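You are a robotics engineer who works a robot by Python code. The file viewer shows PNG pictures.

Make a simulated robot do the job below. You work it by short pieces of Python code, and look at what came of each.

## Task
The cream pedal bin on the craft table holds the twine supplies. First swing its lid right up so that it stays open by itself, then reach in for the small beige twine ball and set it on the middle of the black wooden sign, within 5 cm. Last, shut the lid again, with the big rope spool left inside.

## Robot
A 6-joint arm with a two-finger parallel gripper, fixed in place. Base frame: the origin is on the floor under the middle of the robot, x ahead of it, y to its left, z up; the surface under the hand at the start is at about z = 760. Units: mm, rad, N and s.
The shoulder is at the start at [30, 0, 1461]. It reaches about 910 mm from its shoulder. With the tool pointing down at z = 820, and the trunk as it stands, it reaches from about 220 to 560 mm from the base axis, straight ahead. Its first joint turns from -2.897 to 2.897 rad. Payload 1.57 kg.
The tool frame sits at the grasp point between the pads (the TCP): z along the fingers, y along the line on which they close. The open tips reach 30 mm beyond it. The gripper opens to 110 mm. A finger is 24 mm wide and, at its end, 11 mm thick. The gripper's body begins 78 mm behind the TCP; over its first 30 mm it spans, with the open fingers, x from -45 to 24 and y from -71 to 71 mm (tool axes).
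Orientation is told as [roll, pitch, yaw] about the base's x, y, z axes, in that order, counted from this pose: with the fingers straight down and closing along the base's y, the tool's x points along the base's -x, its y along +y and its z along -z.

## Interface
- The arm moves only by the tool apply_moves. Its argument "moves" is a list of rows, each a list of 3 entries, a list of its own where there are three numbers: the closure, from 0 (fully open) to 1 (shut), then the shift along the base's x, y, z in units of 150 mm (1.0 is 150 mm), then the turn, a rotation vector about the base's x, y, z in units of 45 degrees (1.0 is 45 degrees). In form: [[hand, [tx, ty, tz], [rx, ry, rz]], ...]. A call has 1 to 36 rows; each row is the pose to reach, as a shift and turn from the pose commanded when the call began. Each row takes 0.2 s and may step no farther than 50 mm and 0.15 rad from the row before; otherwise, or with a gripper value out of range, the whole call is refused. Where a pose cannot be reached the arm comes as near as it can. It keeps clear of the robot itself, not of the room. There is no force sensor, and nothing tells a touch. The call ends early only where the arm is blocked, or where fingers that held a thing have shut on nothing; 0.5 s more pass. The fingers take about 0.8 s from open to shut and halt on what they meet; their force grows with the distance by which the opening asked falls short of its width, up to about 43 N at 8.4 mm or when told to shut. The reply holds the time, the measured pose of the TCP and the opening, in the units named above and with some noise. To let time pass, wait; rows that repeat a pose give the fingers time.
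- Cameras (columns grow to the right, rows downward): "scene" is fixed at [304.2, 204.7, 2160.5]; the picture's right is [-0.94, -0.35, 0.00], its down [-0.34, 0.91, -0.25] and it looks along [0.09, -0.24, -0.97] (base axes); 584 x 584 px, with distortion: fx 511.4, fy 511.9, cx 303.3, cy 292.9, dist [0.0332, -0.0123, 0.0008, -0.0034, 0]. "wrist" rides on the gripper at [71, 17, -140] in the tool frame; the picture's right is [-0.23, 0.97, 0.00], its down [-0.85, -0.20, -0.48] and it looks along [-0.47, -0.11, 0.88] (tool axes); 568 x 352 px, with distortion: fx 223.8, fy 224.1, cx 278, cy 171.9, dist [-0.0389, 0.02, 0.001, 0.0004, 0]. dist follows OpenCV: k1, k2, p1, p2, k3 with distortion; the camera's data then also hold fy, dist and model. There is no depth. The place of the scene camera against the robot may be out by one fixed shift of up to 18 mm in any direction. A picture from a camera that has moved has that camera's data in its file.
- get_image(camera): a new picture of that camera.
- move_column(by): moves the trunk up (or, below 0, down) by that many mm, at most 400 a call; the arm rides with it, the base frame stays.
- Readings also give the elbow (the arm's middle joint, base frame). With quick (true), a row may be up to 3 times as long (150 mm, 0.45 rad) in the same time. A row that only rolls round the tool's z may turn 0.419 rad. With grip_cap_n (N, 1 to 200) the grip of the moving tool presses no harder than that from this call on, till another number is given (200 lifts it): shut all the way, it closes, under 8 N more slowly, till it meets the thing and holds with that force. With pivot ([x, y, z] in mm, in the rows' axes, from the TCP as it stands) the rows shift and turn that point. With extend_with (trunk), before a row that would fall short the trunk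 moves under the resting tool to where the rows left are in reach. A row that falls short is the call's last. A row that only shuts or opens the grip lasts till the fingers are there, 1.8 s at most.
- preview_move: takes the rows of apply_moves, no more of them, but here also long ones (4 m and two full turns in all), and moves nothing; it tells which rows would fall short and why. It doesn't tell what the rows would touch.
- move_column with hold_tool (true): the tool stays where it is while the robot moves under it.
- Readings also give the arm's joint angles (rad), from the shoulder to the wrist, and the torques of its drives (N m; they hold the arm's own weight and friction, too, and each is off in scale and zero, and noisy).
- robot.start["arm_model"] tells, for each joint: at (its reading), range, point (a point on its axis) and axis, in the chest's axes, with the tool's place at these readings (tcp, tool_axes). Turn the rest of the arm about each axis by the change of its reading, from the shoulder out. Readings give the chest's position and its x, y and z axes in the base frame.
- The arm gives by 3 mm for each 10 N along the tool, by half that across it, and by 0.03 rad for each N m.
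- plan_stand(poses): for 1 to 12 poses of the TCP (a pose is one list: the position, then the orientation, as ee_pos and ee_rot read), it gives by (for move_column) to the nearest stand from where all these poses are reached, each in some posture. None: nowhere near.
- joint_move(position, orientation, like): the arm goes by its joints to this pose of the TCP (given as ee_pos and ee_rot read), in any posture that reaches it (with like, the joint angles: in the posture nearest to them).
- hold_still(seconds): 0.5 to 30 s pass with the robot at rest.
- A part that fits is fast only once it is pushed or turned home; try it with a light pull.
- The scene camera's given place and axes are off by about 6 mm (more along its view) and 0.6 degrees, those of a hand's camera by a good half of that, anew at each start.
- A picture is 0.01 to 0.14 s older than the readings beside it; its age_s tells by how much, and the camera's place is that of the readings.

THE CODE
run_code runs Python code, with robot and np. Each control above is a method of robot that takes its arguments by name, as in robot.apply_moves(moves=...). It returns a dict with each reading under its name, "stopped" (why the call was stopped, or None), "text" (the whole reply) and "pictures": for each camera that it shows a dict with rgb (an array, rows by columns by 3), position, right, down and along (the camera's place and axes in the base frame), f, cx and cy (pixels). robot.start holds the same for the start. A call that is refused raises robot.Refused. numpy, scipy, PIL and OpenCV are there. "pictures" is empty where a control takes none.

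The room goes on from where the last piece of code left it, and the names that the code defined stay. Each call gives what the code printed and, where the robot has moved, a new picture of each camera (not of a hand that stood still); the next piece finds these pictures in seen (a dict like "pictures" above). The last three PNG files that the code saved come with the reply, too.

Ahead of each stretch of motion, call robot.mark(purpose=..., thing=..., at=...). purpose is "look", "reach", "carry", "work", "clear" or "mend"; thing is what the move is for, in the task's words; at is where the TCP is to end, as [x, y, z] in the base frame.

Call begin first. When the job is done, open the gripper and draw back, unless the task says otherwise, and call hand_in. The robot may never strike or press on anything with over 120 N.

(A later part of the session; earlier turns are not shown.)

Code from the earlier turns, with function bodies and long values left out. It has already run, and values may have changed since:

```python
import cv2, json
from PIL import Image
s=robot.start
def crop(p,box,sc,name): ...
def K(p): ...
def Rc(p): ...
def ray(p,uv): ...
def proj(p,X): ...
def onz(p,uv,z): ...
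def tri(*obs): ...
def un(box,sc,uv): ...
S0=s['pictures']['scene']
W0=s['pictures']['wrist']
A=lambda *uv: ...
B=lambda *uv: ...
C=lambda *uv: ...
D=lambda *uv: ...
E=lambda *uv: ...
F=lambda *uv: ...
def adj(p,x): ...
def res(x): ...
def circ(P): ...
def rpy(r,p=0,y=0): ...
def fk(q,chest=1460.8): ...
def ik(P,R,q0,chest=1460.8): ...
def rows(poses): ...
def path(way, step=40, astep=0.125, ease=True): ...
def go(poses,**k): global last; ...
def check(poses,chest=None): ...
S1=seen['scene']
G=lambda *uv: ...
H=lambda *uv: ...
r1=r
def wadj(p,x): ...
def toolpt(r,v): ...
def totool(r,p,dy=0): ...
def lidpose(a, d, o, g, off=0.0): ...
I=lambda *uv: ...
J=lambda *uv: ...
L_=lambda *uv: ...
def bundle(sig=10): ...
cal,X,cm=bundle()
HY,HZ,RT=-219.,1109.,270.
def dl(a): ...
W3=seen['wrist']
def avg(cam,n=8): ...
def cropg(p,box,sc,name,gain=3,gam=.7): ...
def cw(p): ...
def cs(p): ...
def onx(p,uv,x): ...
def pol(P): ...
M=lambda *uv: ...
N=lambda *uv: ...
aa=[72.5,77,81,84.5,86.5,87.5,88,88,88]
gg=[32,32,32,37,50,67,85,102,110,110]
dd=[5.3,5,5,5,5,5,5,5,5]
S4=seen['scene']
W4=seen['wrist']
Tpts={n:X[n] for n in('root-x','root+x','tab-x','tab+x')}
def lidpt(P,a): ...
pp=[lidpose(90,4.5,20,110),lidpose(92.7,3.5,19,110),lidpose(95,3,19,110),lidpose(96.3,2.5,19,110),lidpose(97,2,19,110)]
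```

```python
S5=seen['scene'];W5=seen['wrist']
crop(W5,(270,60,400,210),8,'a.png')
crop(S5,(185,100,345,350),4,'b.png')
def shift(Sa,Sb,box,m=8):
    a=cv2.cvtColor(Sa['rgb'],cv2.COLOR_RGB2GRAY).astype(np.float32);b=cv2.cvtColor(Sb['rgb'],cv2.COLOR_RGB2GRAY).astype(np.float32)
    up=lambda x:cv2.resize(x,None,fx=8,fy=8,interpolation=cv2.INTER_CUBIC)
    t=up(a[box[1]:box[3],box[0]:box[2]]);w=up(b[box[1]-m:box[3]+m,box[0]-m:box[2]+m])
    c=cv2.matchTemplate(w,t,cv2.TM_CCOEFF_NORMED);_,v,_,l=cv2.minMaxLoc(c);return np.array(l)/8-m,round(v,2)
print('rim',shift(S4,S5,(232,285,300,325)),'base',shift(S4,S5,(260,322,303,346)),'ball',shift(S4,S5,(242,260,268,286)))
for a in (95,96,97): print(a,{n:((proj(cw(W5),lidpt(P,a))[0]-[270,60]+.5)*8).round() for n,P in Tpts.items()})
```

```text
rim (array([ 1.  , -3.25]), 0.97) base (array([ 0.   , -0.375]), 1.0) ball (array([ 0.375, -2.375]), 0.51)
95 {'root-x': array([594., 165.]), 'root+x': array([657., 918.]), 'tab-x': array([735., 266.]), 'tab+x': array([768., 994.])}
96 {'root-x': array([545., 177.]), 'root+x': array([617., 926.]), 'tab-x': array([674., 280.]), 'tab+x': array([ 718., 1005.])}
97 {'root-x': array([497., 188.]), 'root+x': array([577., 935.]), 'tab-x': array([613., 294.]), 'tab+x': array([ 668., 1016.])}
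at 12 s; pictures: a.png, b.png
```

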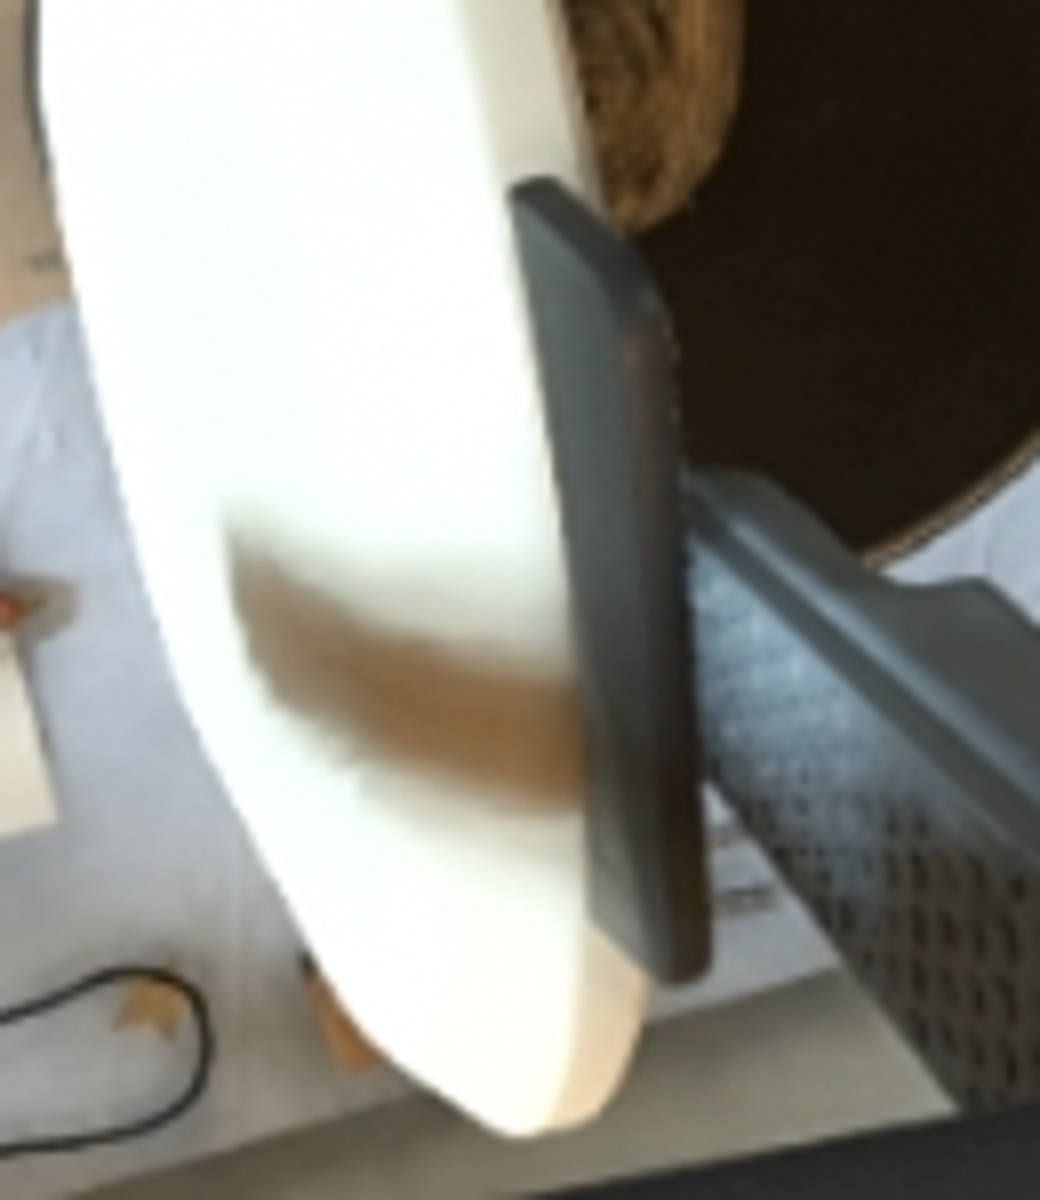

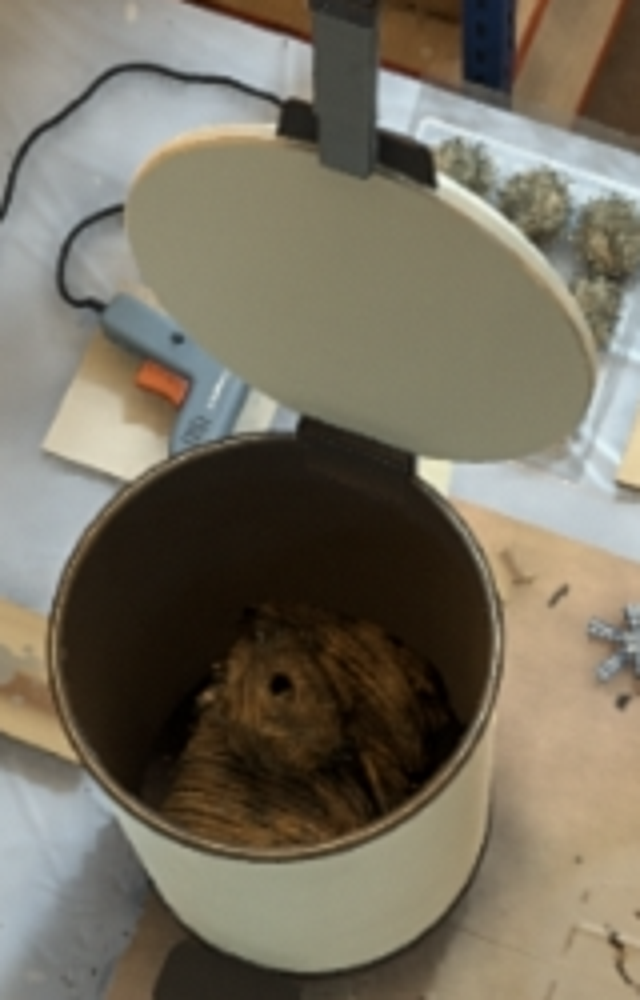

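```python
pp=[lidpose(96.3,2,19,110),lidpose(95.4,2,19,110),lidpose(94.5,2,19,110),lidpose(93.6,2,19,110),lidpose(92.4,2,18,110),lidpose(90,2,15,110)]
robot.mark(purpose="clear",thing="lid of the pedal bin",at=[float(v) for v in pp[-1][0]])
r6=go(pp)
```

```text
time: 13.7
ee_pos: [509.1, -278.2, 1392.3]
ee_rot: [0.035, -0.004, -0.003]
finger_gap: 110.1
joint angles: [0.538, 0.689, 0.0, 1.21, -0.401, 1.494, -0.981]
joint torques: [0.28, -23.55, -0.29, -5.88, -0.1, 0.05, -0.05]
elbow: [242.6, -130.4, 1703.4]
joints allow a turn about the tool's z of: [3.84, -1.92]
trunk travel left (down, up): [-454.0, 136.0]
chest position: [-0.7, -0.8, 1459.6]
chest axes: [[1.0, 0.0, 0.0], [0.0, 1.0, 0.0003], [0.0, -0.0003, 1.0]]
at 14 s; pictures: scene, wrist
```

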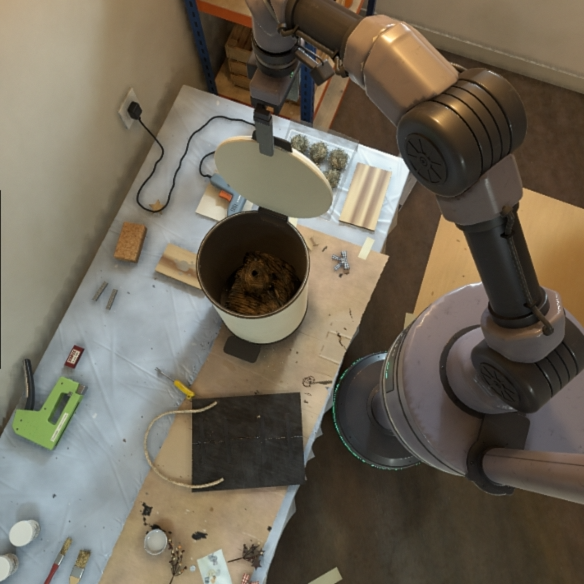

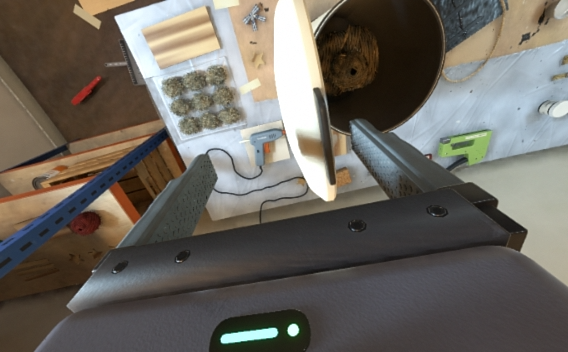

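```python
S6=avg('scene',4);W6=avg('wrist',4)
print('rim',shift(S4,S6,(232,285,300,325)),'base',shift(S0,S6,(260,322,303,346)),'ball',shift(S4,S6,(242,260,268,286)),'lid',shift(seen['wrist'],W6,(305,80,340,190)))
for a in (93,94): print(a,{n:((proj(cw(W6),lidpt(P,a))[0]-[270,10]+.5)*6).round() for n,P in Tpts.items()})
cropg(W6,(270,10,450,210),6,'a.png',1.5)
cropg(S6,(190,205,320,325),8,'b.png',2.5)
def over(S,r):
    im=cv2.resize(S['rgb'],None,fx=1.5,fy=1.5);P,R,pt,ax=fk(r['joint angles'],r['chest position'][2]);c=cs(S)
    for Q,rad in((pt[5],50),(pt[3],60),(P,5),(pt[6],40),(pt[4],40)):
        u=proj(c,Q)[0]*1.5;d=(Q-c['position'])@c['along'];cv2.circle(im,tuple(int(v) for v in u),int(rad*511*1.5/d),(255,0,0),1)
    return im
Image.fromarray(np.hstack([over(S0,s),over(S1,r1)])).save('c.png')
```

```text
rim (array([0.125, 0.   ]), 0.99) base (array([0., 0.]), 1.0) ball (array([0.125, 0.   ]), 0.76) lid (array([0., 0.]), 1.0)
93 {'root-x': array([300., 462.]), 'root+x': array([ 373., 1000.]), 'tab-x': array([361., 544.]), 'tab+x': array([ 421., 1061.])}
94 {'root-x': array([265., 470.]), 'root+x': array([ 343., 1005.]), 'tab-x': array([317., 554.]), 'tab+x': array([ 385., 1067.])}
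at 14 s; pictures: a.png, b.png, c.png
```

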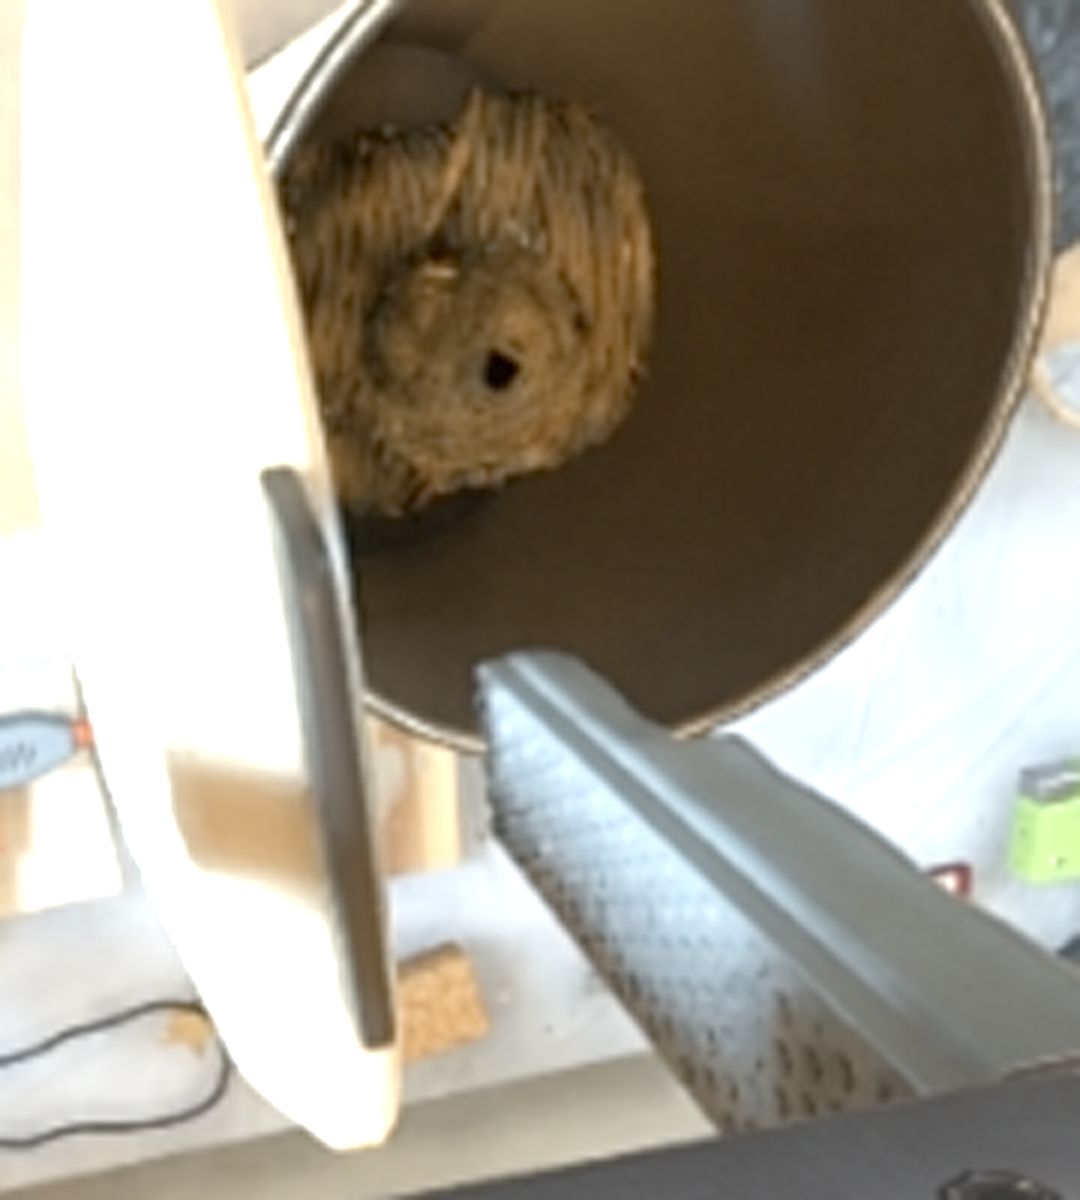

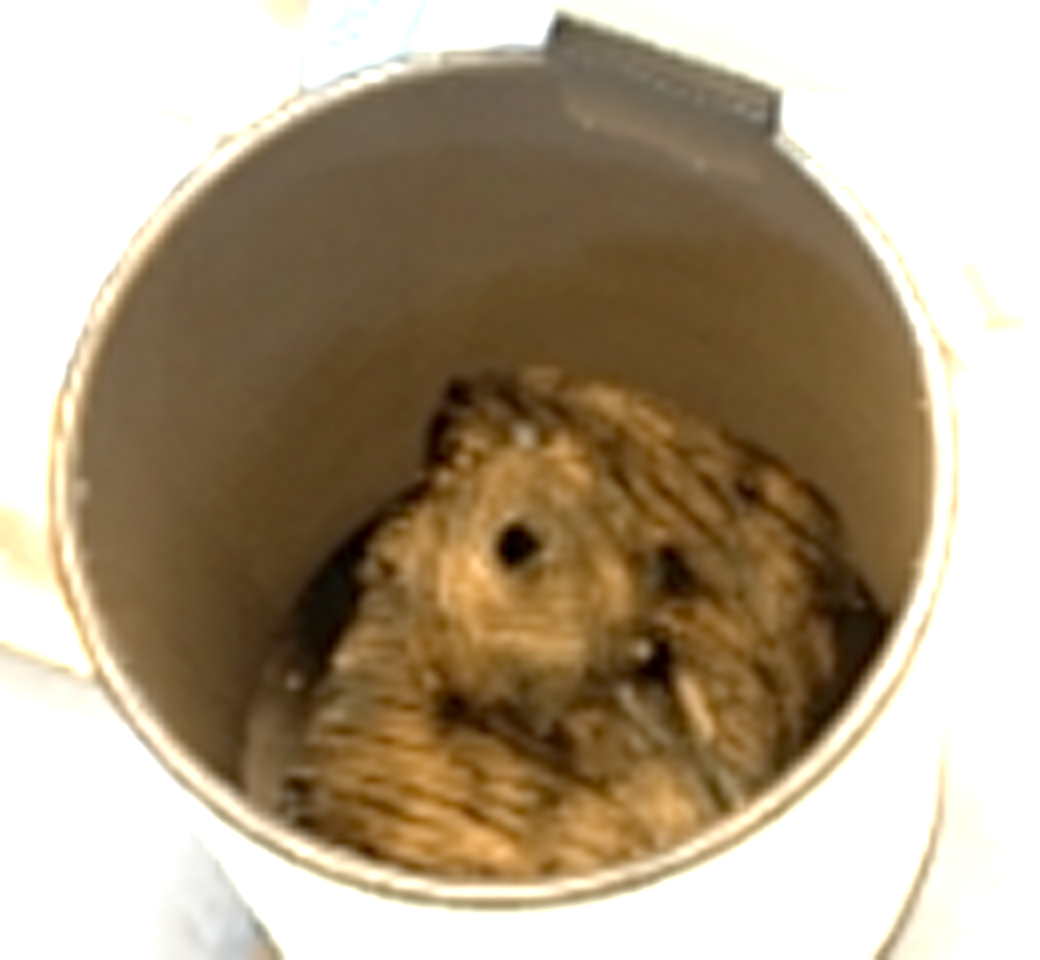

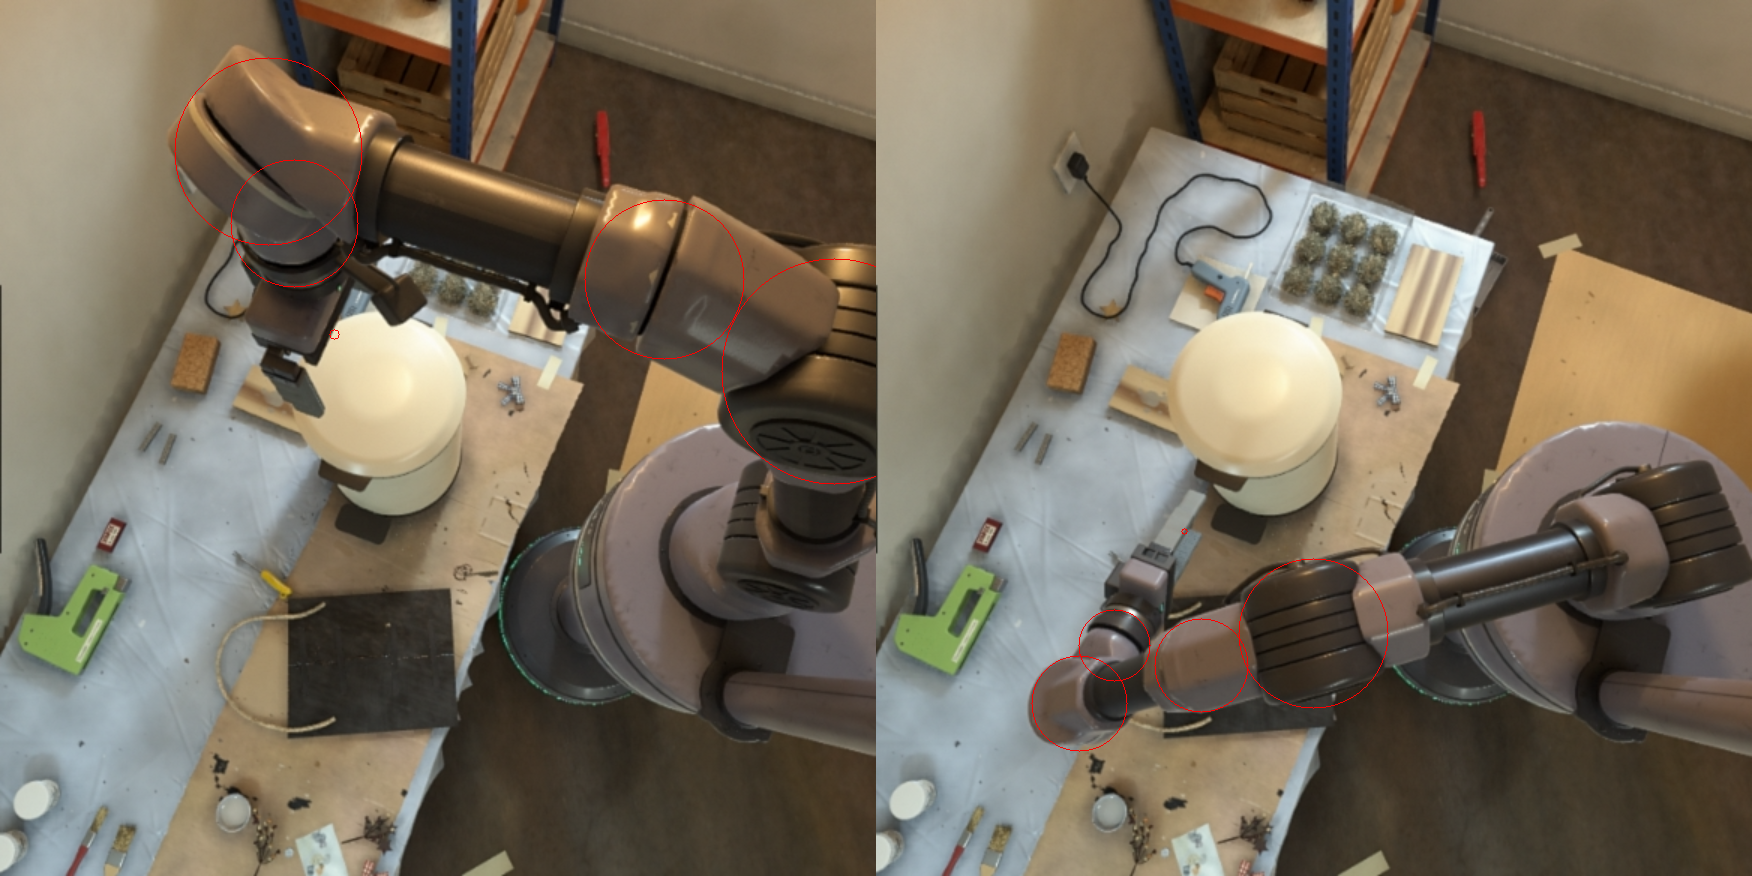

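```python
O=lambda *uv:un((270,10),6,uv);Q_=lambda *uv:un((190,205),8,uv)
print('hole',*tri((cs(S6),Q_(517,545)),(cw(W3),N(451,460)),(cw(W6),O(500,371))))
pp=path([((511,-274,1420),rpy(1.5),110),((511.5,-250,1437),rpy(1),110),((513,-190,1440),rpy(0),110),((514,-140,1425),rpy(0),110),((516,-105,1370),rpy(0),110),((517,-97,1280),rpy(0),110),((517,-97,1095),rpy(0),110)],step=38)
check(pp)
print(robot.preview_move(moves=rows(pp+[((518,-98,965),rpy(0),110),((518,-98,1200),rpy(0),110),((410,268,1150),rpy(0),110),((410,268,805),rpy(0),110)]))['text'])
robot.mark(purpose="reach",thing="small beige twine ball",at=[518,-98,972])
r7=go(pp)
```

```text
hole [ 518.084  -99.885 1005.238] [0.963 0.707 0.349]
[ 511. -275. 1414.] [2. 0. 0.] 110 [ 0.53  0.67  0.    1.16 -0.44  1.57 -1.  ] 0.0 elb [ 239. -123. 1705.] wr [ 511. -282. 1657.]
[ 512. -249. 1437.] [1. 0. 0.] 110 [ 0.48  0.61  0.    1.19 -0.46  1.6  -0.96] 0.0 elb [ 231. -106. 1719.] wr [ 512. -253. 1680.]
[ 512. -212. 1440.] [0. 0. 0.] 110 [ 0.42  0.56  0.    1.28 -0.45  1.55 -0.87] 0.0 elb [ 224.  -86. 1732.] wr [ 512. -213. 1683.]
[ 513. -175. 1438.] [0. 0. 0.] 110 [ 0.35  0.51  0.    1.36 -0.44  1.51 -0.79] 0.0 elb [ 219.  -68. 1740.] wr [ 513. -175. 1681.]
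[ 514. -140. 1425.] [0. 0. 0.] 110 [ 0.28  0.49  0.    1.44 -0.41  1.44 -0.69] 0.0 elb [ 217.  -54. 1745.] wr [ 514. -140. 1668.]
[ 515. -116. 1398.] [0. 0. 0.] 110 [ 0.23  0.5   0.    1.51 -0.37  1.33 -0.61] 0.0 elb [ 221.  -46. 1743.] wr [ 515. -116. 1641.]
[ 516. -104. 1363.] [0. 0. 0.] 110 [ 0.21  0.53  0.    1.57 -0.33  1.22 -0.54] 0.0 elb [ 232.  -43. 1736.] wr [ 516. -104. 1606.]
[ 517.  -99. 1326.] [0. 0. 0.] 110 [ 0.2   0.58  0.    1.62 -0.3   1.1  -0.5 ] 0.0 elb [ 245.  -44. 1726.] wr [ 517.  -99. 1569.]
[ 517.  -97. 1289.] [0. 0. 0.] 110 [ 0.2   0.64  0.    1.65 -0.26  0.99 -0.46] 0.0 elb [ 260.  -46. 1713.] wr [ 517.  -97. 1532.]
[ 517.  -97. 1251.] [0. 0. 0.] 110 [ 0.2   0.71  0.    1.67 -0.24  0.89 -0.43] 0.0 elb [ 276.  -49. 1697.] wr [ 517.  -97. 1494.]
[ 517.  -97. 1214.] [0. 0. 0.] 110 [ 0.2   0.78  0.    1.67 -0.21  0.8  -0.41] 0.0 elb [ 292.  -52. 1678.] wr [ 517.  -97. 1457.]
[ 517.  -97. 1177.] [0. 0. 0.] 110 [ 0.2   0.86  0.    1.67 -0.19  0.72 -0.38] 0.0 elb [ 308.  -55. 1657.] wr [ 517.  -97. 1420.]
[ 517.  -97. 1140.] [0. 0. 0.] 110 [ 0.2   0.94  0.    1.65 -0.17  0.64 -0.36] 0.0 elb [ 323.  -58. 1633.] wr [ 517.  -97. 1383.]
[ 517.  -97. 1110.] [0. 0. 0.] 110 [ 0.2   1.01  0.    1.62 -0.15  0.59 -0.35] 0.0 elb [ 334.  -61. 1612.] wr [ 517.  -97. 1353.]
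[ 517.  -97. 1095.] [0. 0. 0.] 110 [ 0.2   1.04  0.    1.61 -0.15  0.57 -0.34] 0.0 elb [ 339.  -62. 1600.] wr [ 517.  -97. 1338.]
every row is in reach
time: 17.1
ee_pos: [516.0, -98.7, 1096.1]
ee_rot: [0.002, 0.004, -0.004]
finger_gap: 110.1
joint angles: [0.201, 1.045, 0.0, 1.607, -0.141, 0.569, -0.347]
joint torques: [0.45, -24.45, -0.08, -3.29, 0.02, 0.01, -0.05]
elbow: [338.3, -61.8, 1600.4]
joints allow a turn about the tool's z of: [3.316, -2.618]
trunk travel left (down, up): [-454.0, 136.0]
chest position: [-0.9, -0.3, 1459.6]
chest axes: [[1.0, 0.0, 0.0001], [0.0, 1.0, -0.0001], [-0.0001, 0.0001, 1.0]]
at 17 s; pictures: scene, wrist
```

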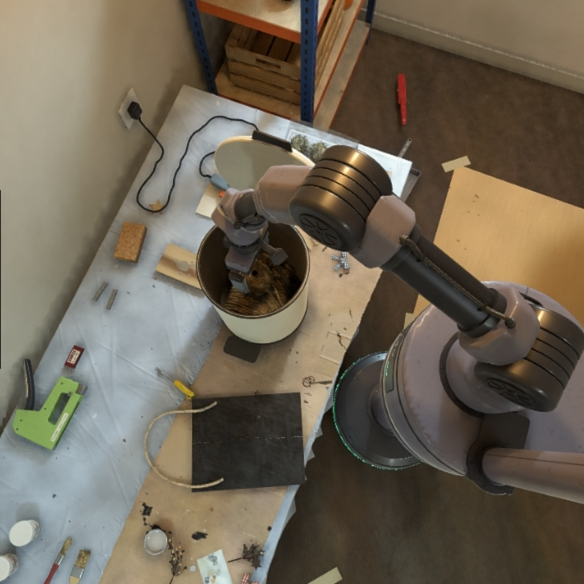

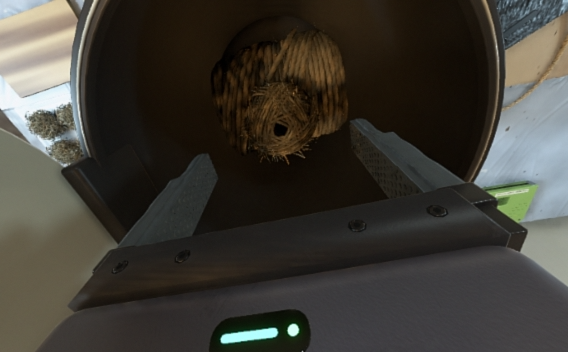

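```python
S7=avg('scene',4);W7=avg('wrist',6)
cropg(W7,(200,10,360,175),7,'a.png',2.2)
cropg(S7,(190,180,320,325),7,'b.png',1.5)
U=lambda *uv:un((200,10),7,uv)
print('hole',*tri((cs(S6),Q_(517,545)),(cw(W3),N(451,460)),(cw(W6),O(500,371)),(cw(W7),(280,129.5))))
```

```text
hole [ 518.226  -99.396 1004.854] [1.093 0.796 0.653 1.395]
at 17 s; pictures: a.png, b.png
```

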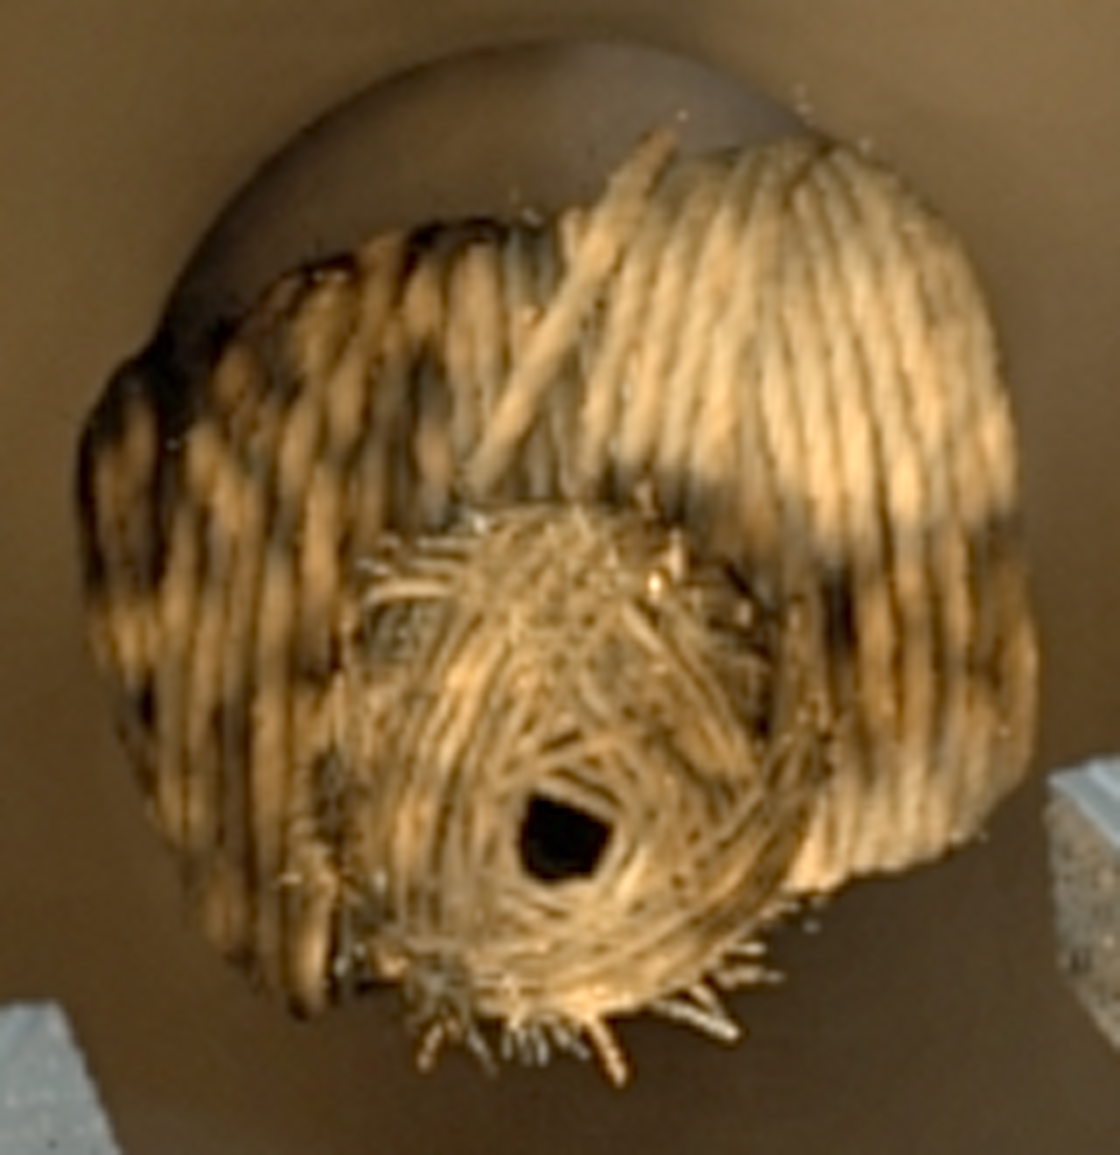

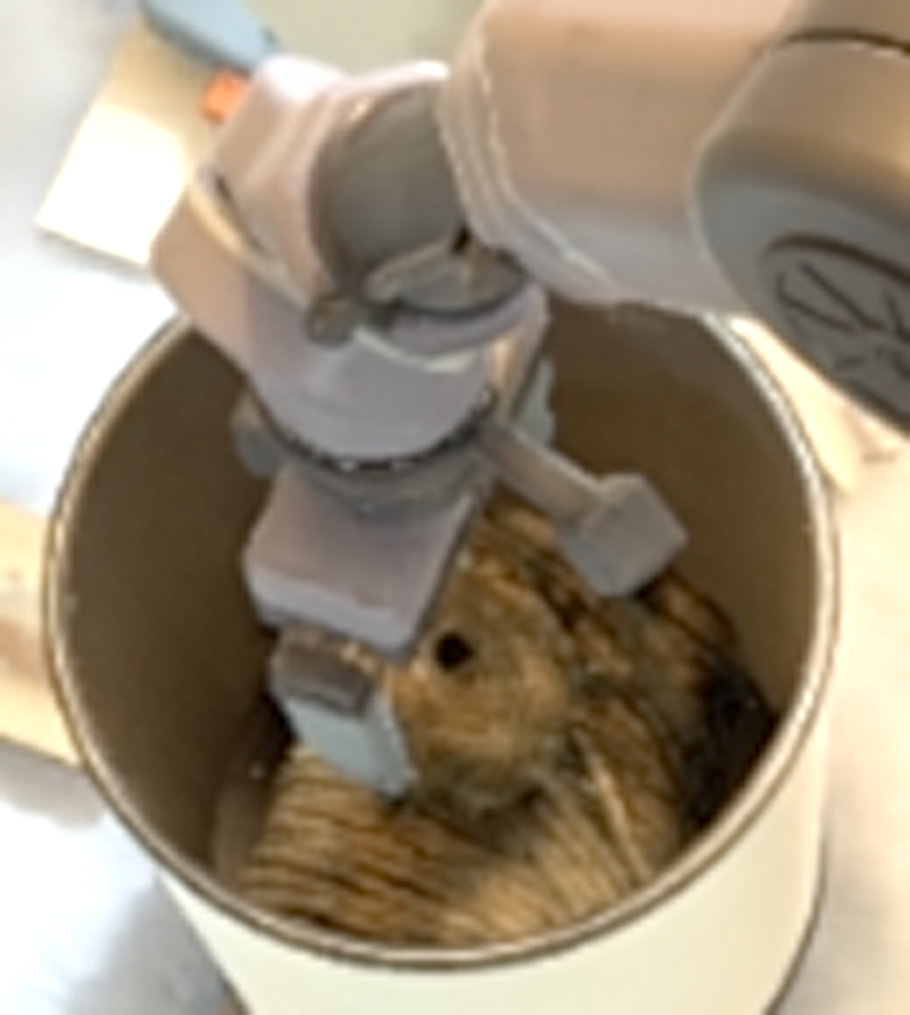

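```python
ol=[U(*q) for q in [(560,508),(670,535),(760,620),(822,740),(800,860),(730,950),(640,1005),(540,1018),(430,980),(360,890),(330,760),(355,640),(440,550)]]
c7=cw(W7);ds=np.array([ray(c7,u)[1] for u in ol])
v=np.linalg.lstsq(ds,np.ones(len(ds)),rcond=None)[0];ang=np.arccos(1/np.linalg.norm(v));v/=np.linalg.norm(v)
for z in(955,960,965,970,975):
    t=(z-c7['position'][2])/v[2];print(c7['position']+t*v,2*t*np.sin(ang))
print('spool rope end',*tri((cw(W7),U(670,128)),(cw(W6),O(476,90))))
V_=lambda *uv:un((190,180),7,uv)
print('rope end',*tri((cw(W7),U(670,128)),(cw(W6),O(476,90)),(cs(S7),V_(645,885))))
print('spool corner',*tri((cw(W7),U(303,1018)),(cw(W3),N(283,603)),(cs(S6),Q_(455,380))))
rimi=[(84,60),(79,110),(88,160),(100,15),(484,10),(497,60),(494,120),(474,170)]
print(circ([onz(c7,u,1106) for u in rimi]))
print('cam corners',[onz(cs(S7),V_(*q),1250).round() for q in[(686,535),(640,475),(620,598),(560,545)]])
```

```text
[522.494 -97.033 955.   ] 86.00693340395037
[521.144 -96.814 960.   ] 84.43380170492149
[519.793 -96.595 965.   ] 82.86067000589262
[518.443 -96.376 970.   ] 81.28753830686375
[517.093 -96.157 975.   ] 79.71440660783489
spool rope end [424.599 -51.932 853.315] [0.438 0.438]
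rope end [431.268 -65.462 917.627] [8.382 8.37  7.708]
spool corner [ 580.958 -174.796  892.127] [1.441 1.591 0.556]
(array([514.504, -94.234, 120.516]), np.float64(1.1633490982797812))
cam corners [array([ 425.,  -88., 1250.]), array([ 443., -100., 1250.]), array([ 435.,  -65., 1250.]), array([ 456.,  -74., 1250.])]
at 17 s; pictures: none, as the robot has not moved
```

```python
robot.mark(purpose="reach",thing="small beige twine ball",at=[519,-96,974])
pp=path([((519.5,-96,974),rpy(0),110)],step=36)
pp.append((pp[-1][0],pp[-1][1],0))
r8=go(pp,grip_cap_n=20)
```

```text
time: 21.9
ee_pos: [519.3, -96.9, 973.9]
ee_rot: [-0.003, 0.001, -0.003]
finger_gap: 63.9
joint angles: [0.194, 1.365, 0.0, 1.381, -0.119, 0.457, -0.304]
joint torques: [-0.04, -25.4, 0.05, -3.18, -0.01, 0.06, -0.1]
elbow: [369.9, -69.1, 1493.2]
joints allow a turn about the tool's z of: [3.316, -2.618]
trunk travel left (down, up): [-454.0, 136.0]
chest position: [-0.7, -0.4, 1459.6]
chest axes: [[1.0, 0.0, 0.0], [0.0, 1.0, 0.0], [0.0, 0.0, 1.0]]
at 22 s; pictures: scene, wrist
```

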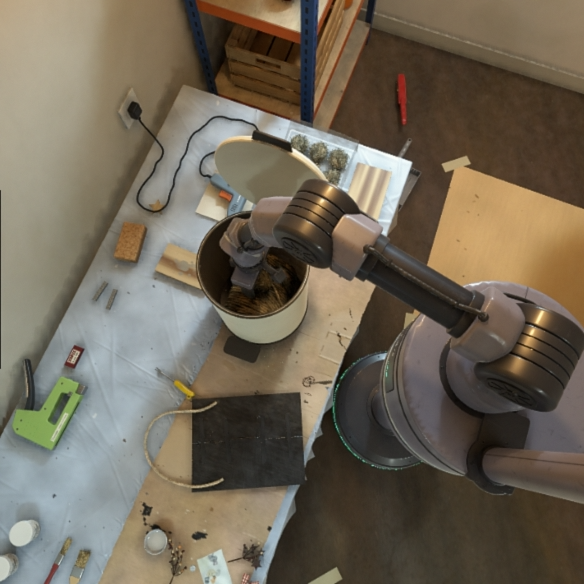

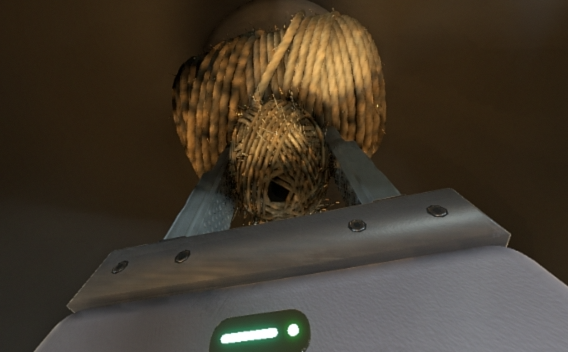

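```python
W8=avg('wrist',3);cropg(W8,(160,0,410,240),5,'a.png',1.6)
g=robot.get_image(camera='scene');print(g['text'])
print(onz(cw(W8),(277.5,190.5),1005),onz(cw(W8),(277.5,190.5),1010))
c=cs(S0);SG=np.array([onz(c,C(*q),768) for q in [(850,262),(311,296),(310,759),(876,720)]]);print(SG,SG.mean(0))
```

```text
taken
[ 516.755  -97.724 1005.   ] [ 513.565  -96.964 1010.   ]
[[324.874 103.773 768.   ]
 [586.29  221.37  768.   ]
 [492.037 430.341 768.   ]
 [230.266 313.038 768.   ]] [408.367 267.131 768.   ]
at 22 s; pictures: a.png
```

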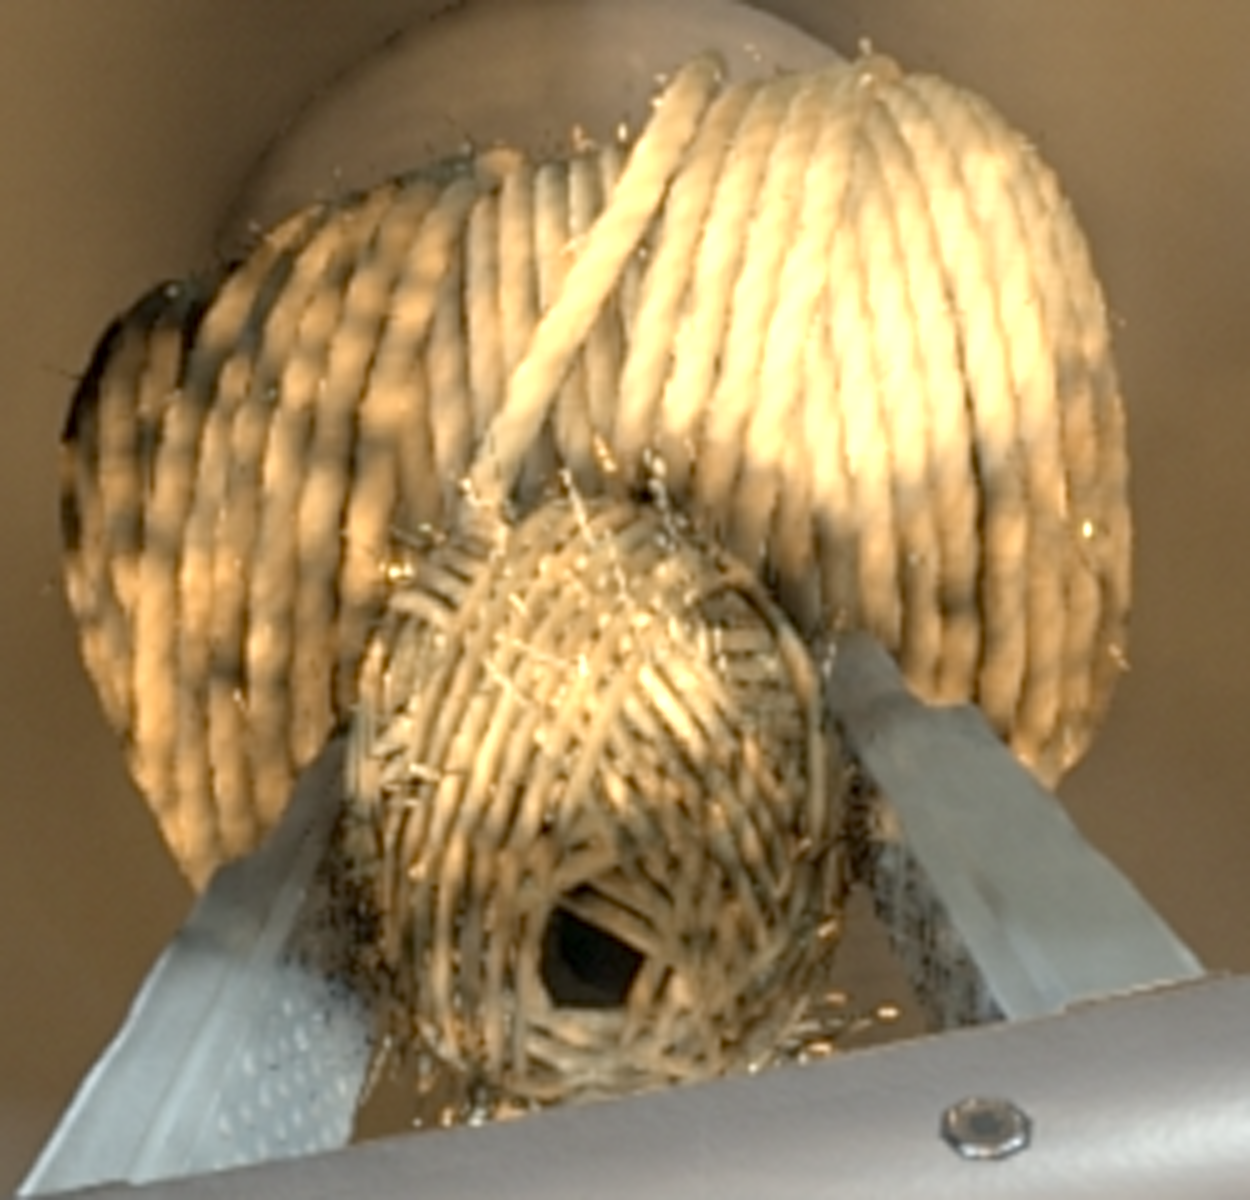

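```python
robot.mark(purpose="carry",thing="small beige twine ball",at=[408,267,818])
Z=rpy(0)
pp=path([((519.5,-96,1080),Z,0),((517,-85,1160),Z,0),((505,-35,1205),Z,0),((478,55,1205),Z,0),((445,155,1140),Z,0),((418,238,1020),Z,0),((408,267,880),Z,0)],step=40)
check(pp)
print(robot.preview_move(moves=rows(pp))['text'])
r9=go(pp,grip_cap_n=13)
```

```text
[520. -96. 997.] [0. 0. 0.] 0 [ 0.19  1.3   0.    1.44 -0.12  0.47 -0.31] 0.0 elb [ 364.  -66. 1517.] wr [ 519.  -96. 1240.]
[ 520.  -96. 1036.] [0. 0. 0.] 0 [ 0.19  1.19  0.    1.51 -0.13  0.5  -0.32] 0.0 elb [ 356.  -64. 1552.] wr [ 519.  -96. 1279.]
[ 520.  -96. 1075.] [0. 0. 0.] 0 [ 0.19  1.1   0.    1.57 -0.14  0.55 -0.33] 0.0 elb [ 346.  -62. 1584.] wr [ 519.  -96. 1318.]
[ 519.  -94. 1114.] [0. 0. 0.] 0 [ 0.19  1.    0.    1.62 -0.15  0.6  -0.34] 0.0 elb [ 333.  -58. 1614.] wr [ 519.  -94. 1357.]
[ 517.  -87. 1153.] [0. 0. 0.] 0 [ 0.18  0.91  0.    1.66 -0.17  0.66 -0.35] 0.0 elb [ 318.  -52. 1642.] wr [ 517.  -87. 1396.]
[ 513.  -68. 1186.] [0. 0. 0.] 0 [ 0.14  0.82  0.    1.71 -0.18  0.71 -0.32] 0.0 elb [ 303.  -39. 1667.] wr [ 513.  -68. 1429.]
[ 505.  -36. 1205.] [0. 0. 0.] 0 [ 0.08  0.76  0.    1.76 -0.19  0.72 -0.26] 0.0 elb [ 291.  -20. 1684.] wr [ 505.  -36. 1448.]
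[ 495.    2. 1205.] [0. 0. 0.] 0 [-0.    0.73  0.    1.81 -0.18  0.69 -0.17] 0.0 elb [ 287.    1. 1690.] wr [ 495.    2. 1448.]
[ 483.   39. 1205.] [0. 0. 0.] 0 [-0.09  0.72  0.    1.85 -0.17  0.66 -0.08] 0.0 elb [ 282.   22. 1695.] wr [ 483.   39. 1448.]
[ 471.   76. 1201.] [0. 0. 0.] 0 [-0.17  0.71  0.    1.88 -0.16  0.64  0.01] 0.0 elb [ 278.   42. 1696.] wr [ 471.   76. 1444.]
[ 461.  108. 1183.] [0. 0. 0.] 0 [-0.25  0.75  0.    1.89 -0.15  0.58  0.1 ] 0.0 elb [ 283.   63. 1686.] wr [ 461.  108. 1426.]
[ 451.  137. 1158.] [0. 0. 0.] 0 [-0.31  0.81  0.    1.89 -0.13  0.52  0.18] 0.0 elb [ 290.   84. 1671.] wr [ 451.  137. 1401.]
[ 442.  164. 1131.] [0. 0. 0.] 0 [-0.38  0.87  0.    1.87 -0.12  0.46  0.26] 0.0 elb [ 296.  106. 1652.] wr [ 442.  164. 1374.]
[ 434.  189. 1103.] [0. 0. 0.] 0 [-0.44  0.95  0.    1.83 -0.11  0.42  0.33] 0.0 elb [ 302.  127. 1630.] wr [ 434.  189. 1346.]
[ 427.  212. 1072.] [0. 0. 0.] 0 [-0.49  1.03  0.    1.78 -0.1   0.38  0.4 ] 0.0 elb [ 307.  148. 1604.] wr [ 427.  212. 1315.]
[ 420.  231. 1038.] [0. 0. 0.] 0 [-0.53  1.13  0.    1.72 -0.09  0.34  0.45] 0.0 elb [ 311.  166. 1574.] wr [ 420.  231. 1281.]
[ 416.  244. 1002.] [0. 0. 0.] 0 [-0.56  1.23  0.    1.64 -0.08  0.32  0.48] 0.0 elb [ 314.  179. 1540.] wr [ 416.  244. 1245.]
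[412. 255. 965.] [0. 0. 0.] 0 [-0.59  1.34  0.    1.55 -0.08  0.3   0.51] 0.0 elb [ 315.  190. 1504.] wr [ 412.  255. 1208.]
[410. 263. 927.] [0. 0. 0.] 0 [-0.6   1.45  0.    1.44 -0.08  0.3   0.53] 0.0 elb [ 314.  196. 1466.] wr [ 410.  263. 1170.]
[408. 266. 896.] [0. 0. 0.] 0 [-0.61  1.54  0.    1.34 -0.08  0.31  0.54] 0.0 elb [ 312.  198. 1435.] wr [ 408.  266. 1139.]
[408. 267. 880.] [0. 0. 0.] 0 [-0.61  1.58  0.    1.29 -0.08  0.31  0.54] 0.0 elb [ 310.  198. 1418.] wr [ 408.  267. 1123.]
every row is in reach
time: 26.5
ee_pos: [408.6, 267.0, 877.8]
ee_rot: [-0.001, -0.001, -0.005]
finger_gap: 61.9
joint angles: [-0.614, 1.59, 0.0, 1.283, -0.082, 0.309, 0.545]
joint torques: [0.17, -25.2, 0.2, -2.24, 0.01, 0.01, -0.03]
elbow: [308.6, 194.4, 1417.6]
joints allow a turn about the tool's z of: [2.443, -3.491]
trunk travel left (down, up): [-454.0, 136.0]
chest position: [-0.1, 0.5, 1460.2]
chest axes: [[1.0, 0.0, -0.0001], [0.0, 1.0, -0.0001], [0.0001, 0.0001, 1.0]]
at 27 s; pictures: scene, wrist
```

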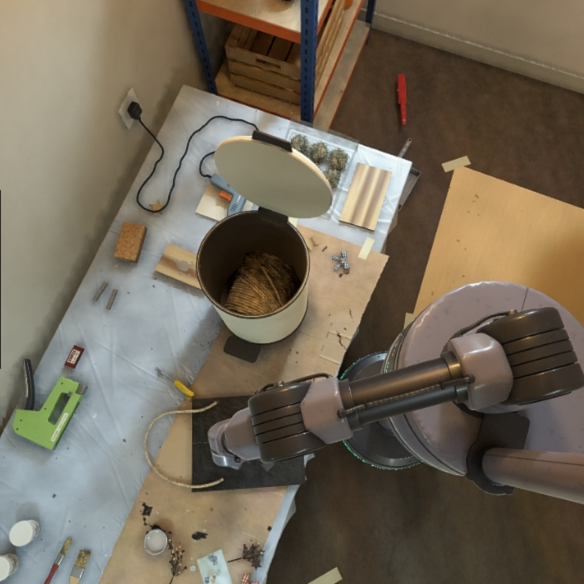

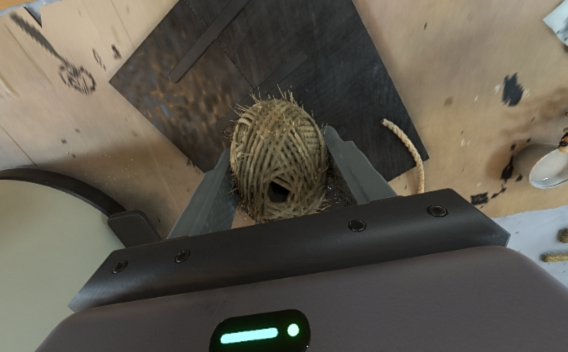

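```python
W9=avg('wrist',4);S9=seen['scene'];cropg(W9,(60,0,460,230),4,'a.png',1.5)
c9=cw(W9)
print(tri((c9,(108.8,82.3)),(cs(S0),C(850,262)),(cw(W0),B(636,108))))
print(tri((c9,(428.8,158)),(cs(S0),C(310,759)),(cw(W0),B(1107,252))))
print(tri((c9,(77,78)),(cs(S0),C(890,208)),(cw(W0),B(582,107))))
print(tri((c9,(512,91)),(cs(S0),D(797,1343)),(cw(W0),E(211,162))))
print(tri((c9,(480,199)),(cs(S0),D(588,1240)),(cw(W0),E(188,422))))
def ortho(p,z,x0,x1,y0,y1,res=.5,gain=2):
    xs=np.arange(x0,x1,res);ys=np.arange(y0,y1,res);Xg,Yg=np.meshgrid(xs,ys,indexing='ij')
    uv=proj(p,np.c_[Xg.ravel(),Yg.ravel(),np.full(Xg.size,z)]).reshape(*Xg.shape,2).astype(np.float32)
    im=cv2.remap(p['rgb'],uv[...,0],uv[...,1],cv2.INTER_CUBIC);im=(np.clip(im*(gain/255),0,1)**.8*255).astype(np.uint8)
    cv2.circle(im,(int((267-y0)/res),int((408-x0)/res)),int(50/res),(255,0,0),1);return im
Image.fromarray(np.hstack([ortho(c9,770,220,600,90,440),ortho(cs(S4),770,220,600,90,440)])).save('b.png')
cropg(S9,(190,205,320,325),8,'c.png',2)
```

```text
(array([325.761, 104.794, 770.977]), array([1.183, 1.247, 0.758]))
(array([491.326, 429.83 , 769.711]), array([0.113, 0.514, 0.587]))
(array([315.228,  69.1  , 762.725]), array([0.236, 0.275, 0.484]))
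(array([434.323, 517.942, 759.323]), array([0.335, 0.293, 0.161]))
(array([579.255, 509.777, 761.422]), array([1.124, 1.446, 0.452]))
at 27 s; pictures: a.png, b.png, c.png
```

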